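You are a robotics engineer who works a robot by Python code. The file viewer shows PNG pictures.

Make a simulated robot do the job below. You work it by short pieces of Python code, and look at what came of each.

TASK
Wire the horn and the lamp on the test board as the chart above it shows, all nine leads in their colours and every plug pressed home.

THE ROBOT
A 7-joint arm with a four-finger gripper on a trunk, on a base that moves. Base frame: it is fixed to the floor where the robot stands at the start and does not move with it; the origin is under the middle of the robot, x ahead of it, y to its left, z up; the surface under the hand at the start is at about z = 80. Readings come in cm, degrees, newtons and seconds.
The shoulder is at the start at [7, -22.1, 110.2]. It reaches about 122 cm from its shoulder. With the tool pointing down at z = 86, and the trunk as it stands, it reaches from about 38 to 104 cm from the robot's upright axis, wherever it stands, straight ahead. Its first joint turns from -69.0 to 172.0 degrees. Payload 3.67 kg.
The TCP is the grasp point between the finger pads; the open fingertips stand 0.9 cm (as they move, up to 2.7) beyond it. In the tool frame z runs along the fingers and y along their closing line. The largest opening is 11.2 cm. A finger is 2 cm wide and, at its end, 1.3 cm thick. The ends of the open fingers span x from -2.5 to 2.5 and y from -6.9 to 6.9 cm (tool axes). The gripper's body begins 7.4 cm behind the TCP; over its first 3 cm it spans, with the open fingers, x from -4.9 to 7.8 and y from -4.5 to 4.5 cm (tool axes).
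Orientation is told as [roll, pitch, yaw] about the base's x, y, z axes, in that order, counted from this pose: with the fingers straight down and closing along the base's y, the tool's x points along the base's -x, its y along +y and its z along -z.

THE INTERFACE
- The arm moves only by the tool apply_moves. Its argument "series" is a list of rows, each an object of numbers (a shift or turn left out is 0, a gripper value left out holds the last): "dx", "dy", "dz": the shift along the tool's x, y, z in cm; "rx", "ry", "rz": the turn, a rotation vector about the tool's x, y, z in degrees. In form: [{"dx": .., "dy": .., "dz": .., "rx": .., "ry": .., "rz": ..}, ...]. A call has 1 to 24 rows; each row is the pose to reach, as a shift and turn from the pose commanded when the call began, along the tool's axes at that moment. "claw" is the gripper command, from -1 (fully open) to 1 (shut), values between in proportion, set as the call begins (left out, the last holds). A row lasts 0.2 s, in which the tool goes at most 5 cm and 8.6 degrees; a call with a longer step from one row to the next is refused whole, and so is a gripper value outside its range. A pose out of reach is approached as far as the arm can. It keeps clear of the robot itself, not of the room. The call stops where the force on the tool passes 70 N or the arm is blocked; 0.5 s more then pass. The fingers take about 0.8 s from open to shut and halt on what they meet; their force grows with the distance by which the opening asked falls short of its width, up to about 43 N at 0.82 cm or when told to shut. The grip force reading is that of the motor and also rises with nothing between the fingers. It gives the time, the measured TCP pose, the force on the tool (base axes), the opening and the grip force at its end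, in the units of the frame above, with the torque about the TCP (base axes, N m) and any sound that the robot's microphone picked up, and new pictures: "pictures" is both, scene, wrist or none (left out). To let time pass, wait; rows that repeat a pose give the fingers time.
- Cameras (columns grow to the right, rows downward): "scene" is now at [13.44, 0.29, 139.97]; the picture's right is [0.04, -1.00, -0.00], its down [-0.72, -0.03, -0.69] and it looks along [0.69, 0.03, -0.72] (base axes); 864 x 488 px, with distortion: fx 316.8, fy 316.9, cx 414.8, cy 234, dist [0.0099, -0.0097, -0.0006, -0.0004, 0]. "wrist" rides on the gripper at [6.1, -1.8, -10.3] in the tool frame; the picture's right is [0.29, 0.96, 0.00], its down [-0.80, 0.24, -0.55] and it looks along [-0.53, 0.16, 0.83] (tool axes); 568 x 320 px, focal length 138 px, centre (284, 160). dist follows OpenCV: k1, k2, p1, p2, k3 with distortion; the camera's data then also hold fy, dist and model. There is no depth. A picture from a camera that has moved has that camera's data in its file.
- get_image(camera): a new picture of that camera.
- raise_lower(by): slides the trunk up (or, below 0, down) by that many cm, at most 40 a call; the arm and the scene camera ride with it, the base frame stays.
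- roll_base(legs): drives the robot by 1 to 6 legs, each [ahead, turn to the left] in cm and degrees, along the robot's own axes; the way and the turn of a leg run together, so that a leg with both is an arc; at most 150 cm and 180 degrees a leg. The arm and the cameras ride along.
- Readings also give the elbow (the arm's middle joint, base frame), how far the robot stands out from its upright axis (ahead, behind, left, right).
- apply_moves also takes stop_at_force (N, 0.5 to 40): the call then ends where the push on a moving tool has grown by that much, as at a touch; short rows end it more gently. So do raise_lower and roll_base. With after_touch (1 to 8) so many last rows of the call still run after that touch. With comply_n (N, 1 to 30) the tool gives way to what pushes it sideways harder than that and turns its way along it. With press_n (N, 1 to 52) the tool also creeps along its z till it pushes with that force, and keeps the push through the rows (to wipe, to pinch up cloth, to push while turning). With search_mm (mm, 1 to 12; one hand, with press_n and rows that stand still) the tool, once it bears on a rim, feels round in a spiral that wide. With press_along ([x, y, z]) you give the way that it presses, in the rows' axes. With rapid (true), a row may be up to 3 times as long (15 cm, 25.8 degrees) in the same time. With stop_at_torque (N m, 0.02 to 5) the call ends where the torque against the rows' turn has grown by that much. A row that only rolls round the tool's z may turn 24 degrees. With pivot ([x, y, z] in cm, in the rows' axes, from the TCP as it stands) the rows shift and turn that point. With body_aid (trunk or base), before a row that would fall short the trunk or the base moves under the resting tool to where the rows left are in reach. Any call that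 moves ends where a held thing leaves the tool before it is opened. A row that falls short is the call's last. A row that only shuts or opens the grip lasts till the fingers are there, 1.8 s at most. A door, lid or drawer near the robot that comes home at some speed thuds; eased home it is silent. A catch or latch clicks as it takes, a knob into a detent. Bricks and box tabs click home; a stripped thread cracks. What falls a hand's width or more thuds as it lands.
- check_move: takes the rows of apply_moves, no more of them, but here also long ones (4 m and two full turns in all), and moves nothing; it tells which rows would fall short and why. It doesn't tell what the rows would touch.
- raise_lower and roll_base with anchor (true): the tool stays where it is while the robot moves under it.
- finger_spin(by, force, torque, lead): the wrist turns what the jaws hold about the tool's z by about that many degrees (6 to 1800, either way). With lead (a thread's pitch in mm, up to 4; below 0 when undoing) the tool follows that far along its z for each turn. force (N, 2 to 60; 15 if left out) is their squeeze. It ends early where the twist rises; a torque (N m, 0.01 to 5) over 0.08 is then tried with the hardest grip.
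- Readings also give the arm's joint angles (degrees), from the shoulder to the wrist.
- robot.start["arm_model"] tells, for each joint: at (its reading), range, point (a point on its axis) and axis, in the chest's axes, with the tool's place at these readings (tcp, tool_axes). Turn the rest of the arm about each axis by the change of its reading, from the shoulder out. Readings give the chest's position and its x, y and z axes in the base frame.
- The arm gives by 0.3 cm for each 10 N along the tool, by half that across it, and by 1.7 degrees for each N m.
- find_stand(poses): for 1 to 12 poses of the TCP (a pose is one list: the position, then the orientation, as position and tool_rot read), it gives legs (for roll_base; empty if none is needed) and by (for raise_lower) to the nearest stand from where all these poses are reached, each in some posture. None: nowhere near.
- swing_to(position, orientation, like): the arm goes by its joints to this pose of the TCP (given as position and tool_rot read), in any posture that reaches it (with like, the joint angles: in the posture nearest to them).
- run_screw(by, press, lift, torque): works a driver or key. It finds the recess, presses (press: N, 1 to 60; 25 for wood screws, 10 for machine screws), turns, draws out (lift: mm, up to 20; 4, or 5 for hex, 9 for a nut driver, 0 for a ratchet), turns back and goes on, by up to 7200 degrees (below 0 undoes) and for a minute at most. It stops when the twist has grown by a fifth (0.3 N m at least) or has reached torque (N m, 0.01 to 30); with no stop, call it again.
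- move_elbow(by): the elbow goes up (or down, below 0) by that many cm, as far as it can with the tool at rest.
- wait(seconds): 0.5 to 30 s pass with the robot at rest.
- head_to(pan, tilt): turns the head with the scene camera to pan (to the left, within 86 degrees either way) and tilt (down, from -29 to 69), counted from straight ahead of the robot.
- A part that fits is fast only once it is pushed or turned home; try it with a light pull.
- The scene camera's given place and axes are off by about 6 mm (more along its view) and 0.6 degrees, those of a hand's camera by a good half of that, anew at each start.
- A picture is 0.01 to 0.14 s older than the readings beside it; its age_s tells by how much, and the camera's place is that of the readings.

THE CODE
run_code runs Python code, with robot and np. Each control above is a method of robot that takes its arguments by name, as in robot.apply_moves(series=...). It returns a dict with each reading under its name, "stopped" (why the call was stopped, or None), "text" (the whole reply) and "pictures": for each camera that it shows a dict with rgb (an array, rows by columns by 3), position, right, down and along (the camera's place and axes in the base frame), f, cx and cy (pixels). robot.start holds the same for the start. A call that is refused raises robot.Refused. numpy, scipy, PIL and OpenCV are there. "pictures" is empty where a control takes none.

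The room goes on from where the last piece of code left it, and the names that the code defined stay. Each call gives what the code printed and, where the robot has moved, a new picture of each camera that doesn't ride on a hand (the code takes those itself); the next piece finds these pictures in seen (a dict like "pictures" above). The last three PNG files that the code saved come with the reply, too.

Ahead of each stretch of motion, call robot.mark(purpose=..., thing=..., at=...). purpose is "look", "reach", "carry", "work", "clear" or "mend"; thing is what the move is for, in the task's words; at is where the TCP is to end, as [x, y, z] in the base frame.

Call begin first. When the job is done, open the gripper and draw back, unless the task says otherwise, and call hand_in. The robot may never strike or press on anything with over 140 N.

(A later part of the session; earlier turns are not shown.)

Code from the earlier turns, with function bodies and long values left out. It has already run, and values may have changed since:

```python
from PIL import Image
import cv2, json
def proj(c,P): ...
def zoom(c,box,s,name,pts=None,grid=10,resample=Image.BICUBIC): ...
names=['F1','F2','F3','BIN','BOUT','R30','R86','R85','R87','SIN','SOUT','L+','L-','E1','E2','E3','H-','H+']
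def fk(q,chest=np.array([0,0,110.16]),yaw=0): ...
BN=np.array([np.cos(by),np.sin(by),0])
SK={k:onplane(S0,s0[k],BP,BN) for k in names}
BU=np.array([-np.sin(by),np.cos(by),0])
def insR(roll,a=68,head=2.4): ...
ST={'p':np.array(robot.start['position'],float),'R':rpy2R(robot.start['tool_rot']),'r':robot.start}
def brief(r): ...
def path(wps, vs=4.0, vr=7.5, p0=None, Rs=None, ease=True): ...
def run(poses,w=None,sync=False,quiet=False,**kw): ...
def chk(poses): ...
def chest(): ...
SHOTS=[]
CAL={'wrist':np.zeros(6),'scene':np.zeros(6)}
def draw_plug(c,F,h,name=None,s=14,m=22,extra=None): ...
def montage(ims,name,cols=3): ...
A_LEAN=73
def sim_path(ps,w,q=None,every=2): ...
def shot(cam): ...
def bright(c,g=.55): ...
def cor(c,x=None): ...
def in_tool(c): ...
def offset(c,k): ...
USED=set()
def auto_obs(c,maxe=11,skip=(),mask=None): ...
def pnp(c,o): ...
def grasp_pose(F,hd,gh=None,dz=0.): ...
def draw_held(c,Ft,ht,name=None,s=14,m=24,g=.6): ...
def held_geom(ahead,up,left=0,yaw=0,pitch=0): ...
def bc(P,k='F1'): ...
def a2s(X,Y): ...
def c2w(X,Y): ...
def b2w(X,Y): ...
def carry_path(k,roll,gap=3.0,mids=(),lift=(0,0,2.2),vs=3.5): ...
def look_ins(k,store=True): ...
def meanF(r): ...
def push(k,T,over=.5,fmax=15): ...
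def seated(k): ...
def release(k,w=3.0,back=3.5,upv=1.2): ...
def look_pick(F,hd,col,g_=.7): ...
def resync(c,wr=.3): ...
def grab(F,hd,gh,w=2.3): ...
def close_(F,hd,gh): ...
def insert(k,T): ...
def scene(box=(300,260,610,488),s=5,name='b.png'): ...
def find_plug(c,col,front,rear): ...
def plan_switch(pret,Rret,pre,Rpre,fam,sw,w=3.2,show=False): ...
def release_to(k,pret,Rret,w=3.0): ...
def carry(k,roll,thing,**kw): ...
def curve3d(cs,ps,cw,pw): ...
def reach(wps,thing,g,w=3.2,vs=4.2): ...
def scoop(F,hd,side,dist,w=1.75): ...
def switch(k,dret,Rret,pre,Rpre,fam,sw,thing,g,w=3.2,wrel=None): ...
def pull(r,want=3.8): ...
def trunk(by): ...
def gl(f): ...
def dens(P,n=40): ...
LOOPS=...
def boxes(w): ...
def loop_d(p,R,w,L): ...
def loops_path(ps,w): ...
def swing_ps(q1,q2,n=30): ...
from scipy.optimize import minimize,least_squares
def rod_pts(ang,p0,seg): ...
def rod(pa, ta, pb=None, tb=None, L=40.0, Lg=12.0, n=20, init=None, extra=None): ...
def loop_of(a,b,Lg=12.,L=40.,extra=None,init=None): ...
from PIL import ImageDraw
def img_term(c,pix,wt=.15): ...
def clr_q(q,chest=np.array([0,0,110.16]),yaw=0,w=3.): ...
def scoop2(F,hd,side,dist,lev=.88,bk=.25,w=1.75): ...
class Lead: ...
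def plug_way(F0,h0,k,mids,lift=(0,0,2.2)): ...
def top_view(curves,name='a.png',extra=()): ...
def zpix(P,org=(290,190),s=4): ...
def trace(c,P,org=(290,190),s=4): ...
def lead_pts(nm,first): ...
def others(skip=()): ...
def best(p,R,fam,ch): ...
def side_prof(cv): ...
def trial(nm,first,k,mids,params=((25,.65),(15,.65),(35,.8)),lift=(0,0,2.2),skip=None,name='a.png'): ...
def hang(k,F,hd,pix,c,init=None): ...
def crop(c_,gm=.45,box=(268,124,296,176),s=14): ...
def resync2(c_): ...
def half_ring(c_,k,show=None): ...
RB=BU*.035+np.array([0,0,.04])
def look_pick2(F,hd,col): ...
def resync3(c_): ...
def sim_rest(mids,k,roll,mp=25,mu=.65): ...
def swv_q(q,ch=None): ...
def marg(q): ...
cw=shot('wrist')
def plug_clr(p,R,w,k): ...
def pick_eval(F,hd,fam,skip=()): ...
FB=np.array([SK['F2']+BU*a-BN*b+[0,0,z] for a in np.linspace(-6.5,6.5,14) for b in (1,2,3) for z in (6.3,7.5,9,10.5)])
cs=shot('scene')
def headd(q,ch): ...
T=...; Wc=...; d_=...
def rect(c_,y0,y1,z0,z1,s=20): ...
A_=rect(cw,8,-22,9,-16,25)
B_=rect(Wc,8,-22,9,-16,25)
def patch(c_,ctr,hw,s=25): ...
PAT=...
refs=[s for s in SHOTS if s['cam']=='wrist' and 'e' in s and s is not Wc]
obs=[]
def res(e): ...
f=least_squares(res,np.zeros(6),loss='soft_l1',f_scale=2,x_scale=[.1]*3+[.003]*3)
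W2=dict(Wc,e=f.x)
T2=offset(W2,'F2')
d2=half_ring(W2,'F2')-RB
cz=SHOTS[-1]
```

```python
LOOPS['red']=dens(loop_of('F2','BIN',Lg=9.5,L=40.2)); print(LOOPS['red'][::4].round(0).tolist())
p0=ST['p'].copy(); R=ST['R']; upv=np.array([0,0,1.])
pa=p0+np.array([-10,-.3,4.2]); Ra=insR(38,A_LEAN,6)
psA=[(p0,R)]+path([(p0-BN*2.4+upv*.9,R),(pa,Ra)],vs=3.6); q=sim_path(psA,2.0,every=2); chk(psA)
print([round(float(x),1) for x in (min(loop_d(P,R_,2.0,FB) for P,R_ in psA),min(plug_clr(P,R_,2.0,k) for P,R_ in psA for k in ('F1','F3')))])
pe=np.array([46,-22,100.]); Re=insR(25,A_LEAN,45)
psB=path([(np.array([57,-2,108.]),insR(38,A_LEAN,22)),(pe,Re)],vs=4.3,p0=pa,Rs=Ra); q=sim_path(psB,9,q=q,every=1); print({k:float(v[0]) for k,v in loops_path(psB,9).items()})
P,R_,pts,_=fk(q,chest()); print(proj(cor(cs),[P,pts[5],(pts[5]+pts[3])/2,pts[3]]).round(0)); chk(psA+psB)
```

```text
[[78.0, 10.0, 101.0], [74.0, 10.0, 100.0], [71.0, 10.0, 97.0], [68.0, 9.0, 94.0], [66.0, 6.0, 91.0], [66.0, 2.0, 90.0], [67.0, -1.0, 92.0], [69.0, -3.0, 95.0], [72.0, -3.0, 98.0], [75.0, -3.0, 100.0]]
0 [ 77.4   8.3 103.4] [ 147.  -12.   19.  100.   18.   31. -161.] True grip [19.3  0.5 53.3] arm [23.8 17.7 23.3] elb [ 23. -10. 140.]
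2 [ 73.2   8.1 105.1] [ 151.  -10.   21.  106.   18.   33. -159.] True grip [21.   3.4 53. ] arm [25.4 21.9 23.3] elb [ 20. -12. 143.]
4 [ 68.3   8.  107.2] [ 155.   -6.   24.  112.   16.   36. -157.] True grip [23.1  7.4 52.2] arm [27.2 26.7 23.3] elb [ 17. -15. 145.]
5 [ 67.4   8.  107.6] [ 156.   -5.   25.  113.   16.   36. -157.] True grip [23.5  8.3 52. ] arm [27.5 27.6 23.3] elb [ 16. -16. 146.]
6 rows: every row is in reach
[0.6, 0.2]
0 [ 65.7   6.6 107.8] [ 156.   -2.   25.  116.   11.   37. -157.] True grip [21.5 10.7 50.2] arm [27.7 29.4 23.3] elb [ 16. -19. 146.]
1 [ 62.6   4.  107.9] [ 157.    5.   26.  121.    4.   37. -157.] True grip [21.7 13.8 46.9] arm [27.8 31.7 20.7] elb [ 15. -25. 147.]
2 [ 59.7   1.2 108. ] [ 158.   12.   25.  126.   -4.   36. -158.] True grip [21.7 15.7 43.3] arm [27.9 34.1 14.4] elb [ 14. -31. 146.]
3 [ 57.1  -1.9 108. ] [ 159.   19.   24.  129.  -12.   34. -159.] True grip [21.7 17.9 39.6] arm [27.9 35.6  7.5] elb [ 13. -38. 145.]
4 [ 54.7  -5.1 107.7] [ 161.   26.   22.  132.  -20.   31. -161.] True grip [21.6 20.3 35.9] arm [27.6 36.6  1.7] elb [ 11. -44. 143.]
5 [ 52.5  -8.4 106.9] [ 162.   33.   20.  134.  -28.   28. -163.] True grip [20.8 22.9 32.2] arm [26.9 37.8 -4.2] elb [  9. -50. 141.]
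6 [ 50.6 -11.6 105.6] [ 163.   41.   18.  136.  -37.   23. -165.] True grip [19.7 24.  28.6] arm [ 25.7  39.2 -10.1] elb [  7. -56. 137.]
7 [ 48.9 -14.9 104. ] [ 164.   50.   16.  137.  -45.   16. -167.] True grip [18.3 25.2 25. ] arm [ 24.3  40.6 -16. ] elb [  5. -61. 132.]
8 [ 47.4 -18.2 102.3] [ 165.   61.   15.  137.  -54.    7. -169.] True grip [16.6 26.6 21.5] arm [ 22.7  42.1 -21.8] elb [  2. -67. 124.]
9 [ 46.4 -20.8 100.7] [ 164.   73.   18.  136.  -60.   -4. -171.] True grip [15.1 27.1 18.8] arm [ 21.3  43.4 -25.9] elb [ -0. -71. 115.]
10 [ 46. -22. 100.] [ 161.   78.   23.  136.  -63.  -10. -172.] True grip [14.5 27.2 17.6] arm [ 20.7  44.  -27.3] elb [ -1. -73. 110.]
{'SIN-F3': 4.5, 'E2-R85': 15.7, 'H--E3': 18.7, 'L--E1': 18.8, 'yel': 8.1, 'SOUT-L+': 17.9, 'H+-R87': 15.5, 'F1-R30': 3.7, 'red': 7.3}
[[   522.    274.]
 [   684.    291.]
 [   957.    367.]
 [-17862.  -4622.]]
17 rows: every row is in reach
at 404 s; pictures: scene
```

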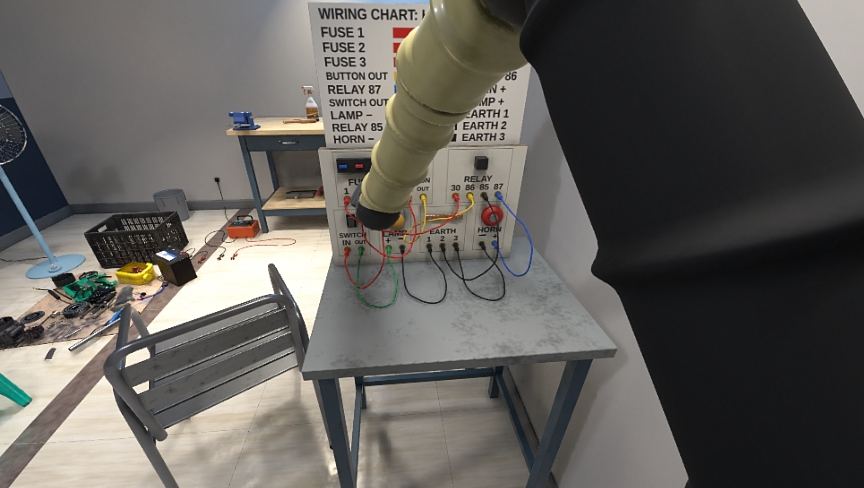

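```python
pa=p0+np.array([-8,-.2,3.4]); Ra=insR(36,A_LEAN,6)
psA=[(p0,R)]+path([(p0-BN*2.4+upv*.9,R),(pa,Ra)],vs=3.6); q=sim_path(psA,2.0,every=9)
pe=np.array([61,7.,108.5]); Re=insR(36,A_LEAN,22)
psB=path([(pe,Re)],vs=2.8,p0=pa,Rs=Ra); q=sim_path(psB,8,q=q,every=2); print({k:float(v[0]) for k,v in loops_path(psB,8).items()})
ck=chk(psA+psB)
if 'every row' in ck['text'] and fk(q,chest())[2][3][1]>-30:
    robot.mark(purpose='clear',thing='plug in FUSE 2',at=pe.tolist())
    r=run(psA,w=1.95)
    if not r['stopped']: r=run(psB,w=8)
cs=shot('scene'); zoom(cs,(305,140,555,320),6,'b.png',grid=0)
cz=shot('wrist'); zoom(bright(cz,.8),(0,0,568,320),2.8,'a.png',grid=0)
```

```text
0 [ 77.4   8.3 103.4] [ 147.  -12.   19.  100.   18.   31. -161.] True grip [19.3  0.5 53.3] arm [23.8 17.7 23.3] elb [ 23. -10. 140.]
4 [ 69.4   8.1 106.8] [ 154.   -7.   24.  111.   15.   35. -158.] True grip [22.7  6.4 52.3] arm [26.9 25.6 23.3] elb [ 18. -15. 145.]
0 [ 68.1   7.9 107.1] [ 154.   -4.   25.  112.   12.   35. -158.] True grip [21.2  8.1 51.7] arm [27.1 26.7 23.3] elb [ 17. -17. 145.]
2 [ 63.6   7.3 108. ] [ 155.    4.   28.  118.    1.   35. -158.] True grip [22.1 11.8 49.6] arm [28.  30.2 21.3] elb [ 17. -24. 146.]
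4 [ 61.    7.  108.5] [ 156.    9.   29.  121.   -5.   34. -159.] True grip [22.6 13.8 48.5] arm [28.5 31.8 17. ] elb [ 16. -28. 146.]
{'SIN-F3': 2.9, 'E2-R85': 24.7, 'H--E3': 27.3, 'L--E1': 18.2, 'yel': 7.8, 'SOUT-L+': 17.1, 'H+-R87': 29.9, 'F1-R30': 3.0, 'red': 4.8}
10 rows: every row is in reach
t 405.9 pos [69.2, 8.12, 106.83] rot [-67.5, 50.9, 123.5] F [-0.2, -0.4, 0.1] T [0.0, 0.02, 0.0] w 1.94 gf 0.0 
  q [154.3, -7.1, 23.5, 110.9, 16.5, 34.8, -158.7] elbow [17.27, -14.07, 144.93] chest [-14.99, -0.11, 100.04] stopped: None
  > joints allow a turn about the tool's z of: [360.0, -20.0]
  > stops so far: 1
  err [-0.19  0.02 -0.01] [-0.38  0.19 -0.43]
t 407.4 pos [60.71, 6.99, 108.56] rot [-67.9, 50.8, 139.3] F [0.4, -0.1, 0.2] T [0.01, -0.03, -0.03] w 8.03 gf 0.1 
  q [157.3, 6.4, 27.2, 121.6, -7.3, 34.2, -154.0] elbow [14.89, -26.21, 146.47] chest [-15.02, -0.1, 100.0] stopped: None
  > joints allow a turn about the tool's z of: [360.0, -50.0]
  > stops so far: 1
  err [-0.29 -0.01  0.06] [-0.16 -0.01 -0.32]
at 407 s; pictures: scene, b.png, a.png
```

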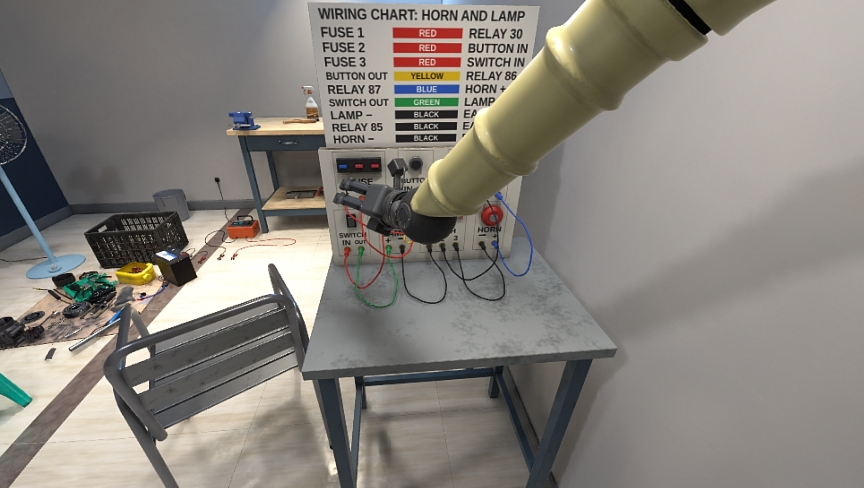

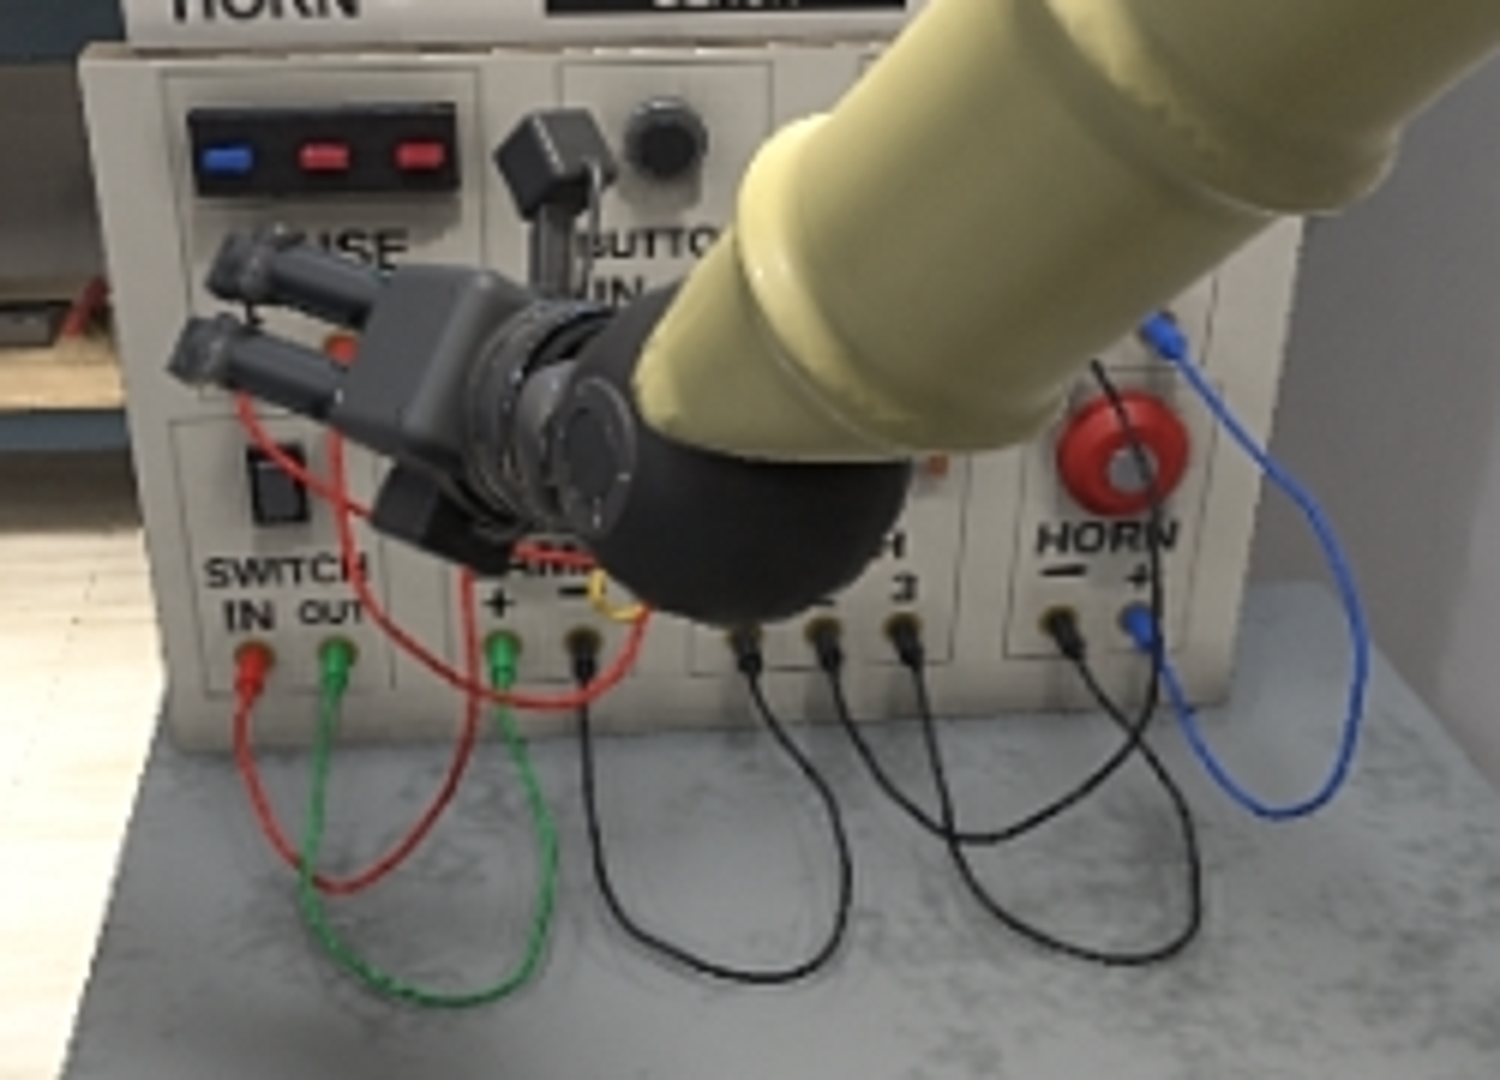

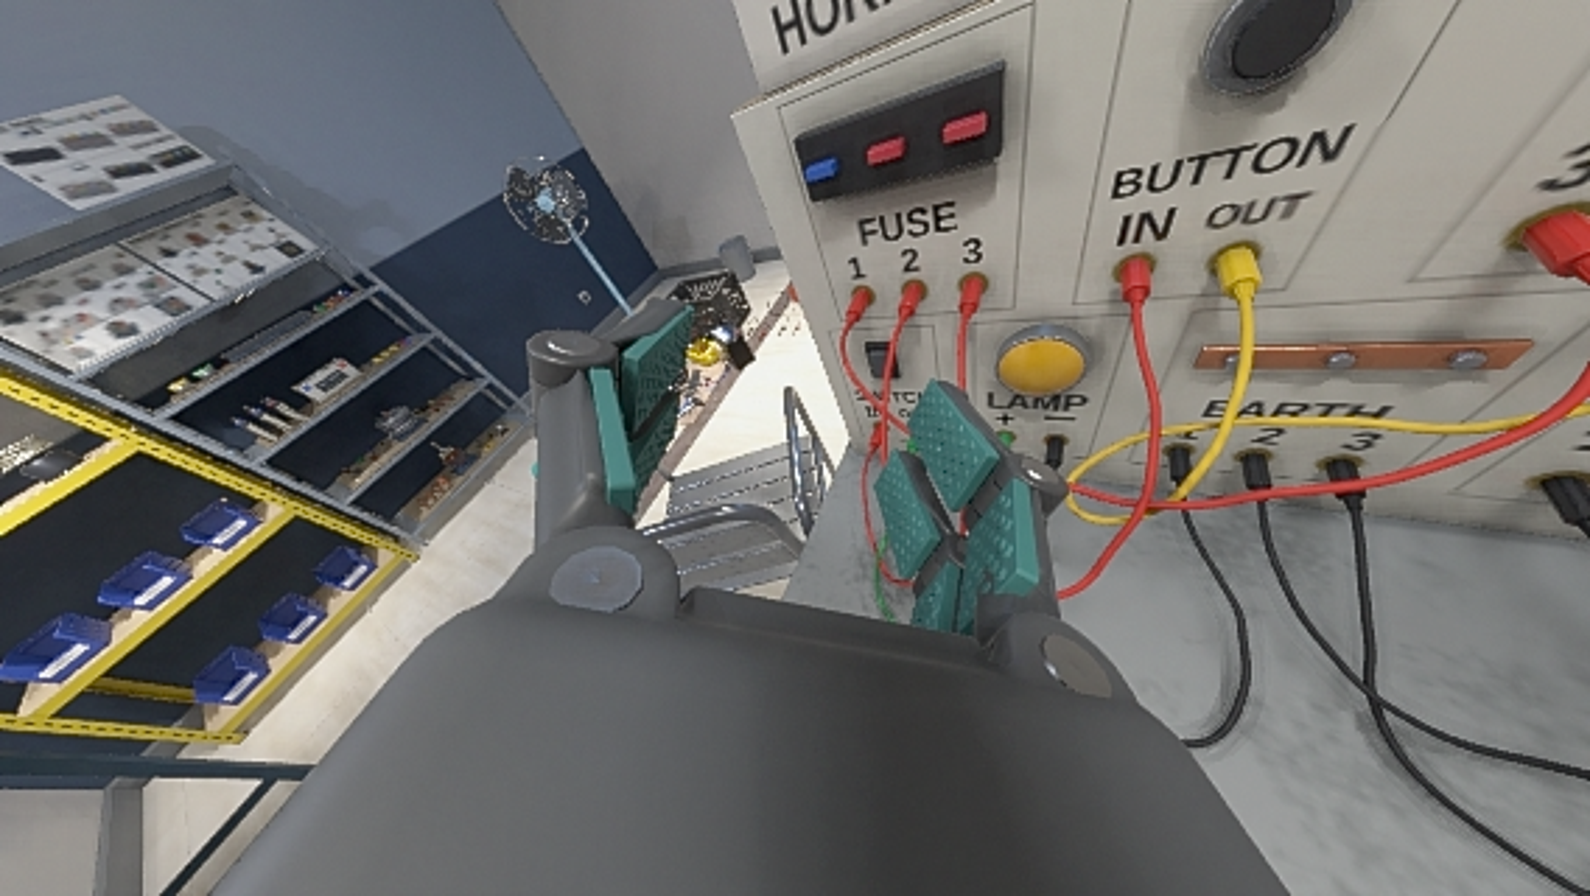

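```python
ims=[]
for k in ('F1','F2','F3','BIN','BOUT','E2'):
    ims.append(draw_plug(bright(cz,.8),SK[k],BN,None,s=8,m=24).resize((384,384)))
montage(ims,'a.png',3)
cprev=[s for s in SHOTS if s['cam']=='scene'][-2]
if 'e' not in cprev: pass
ims=[]
for k in [n for n in names if n not in ('F1','F2','F3','BIN','BOUT')]:
    im=draw_plug(bright(cprev,.8),SK[k],BN,None,s=14,m=10).resize((280,280)); ImageDraw.Draw(im).text((120,262),k,fill='white'); ims.append(im)
montage(ims,'b.png',5); print(sorted(USED),len(USED))
```

```text
['BIN', 'BOUT', 'E1', 'E2', 'E3', 'F1', 'F2', 'F3', 'H+', 'H-', 'L+', 'L-', 'R30', 'R85', 'R86', 'R87', 'SIN', 'SOUT'] 18
at 407 s; pictures: a.png, b.png
```

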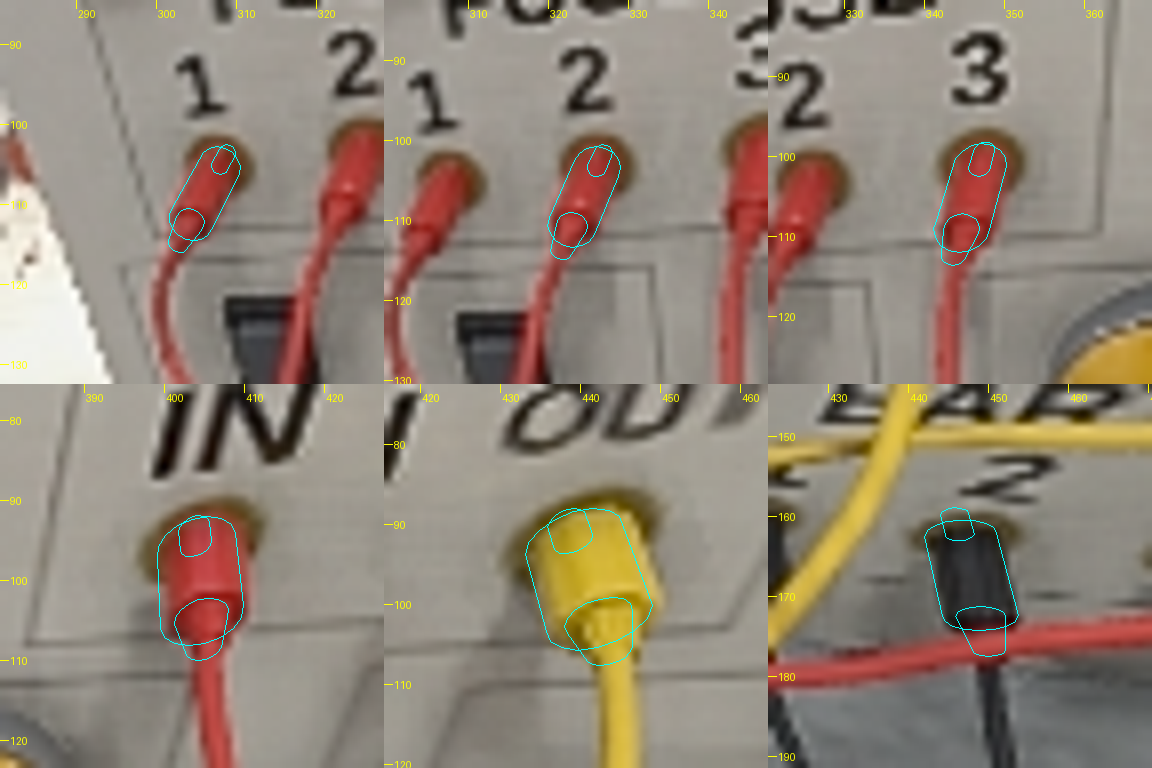

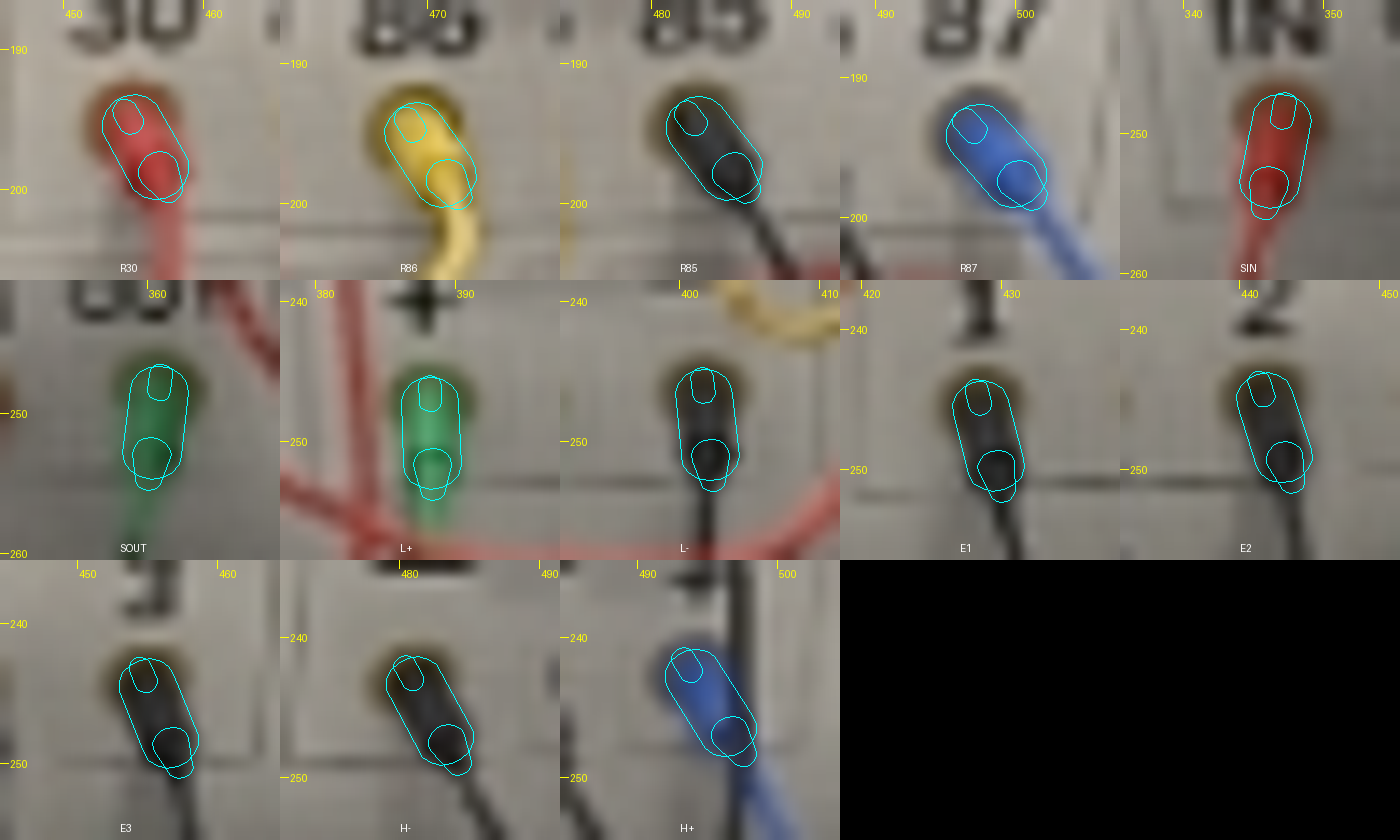

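Request:
hand_in()

```text
Handed in.
```

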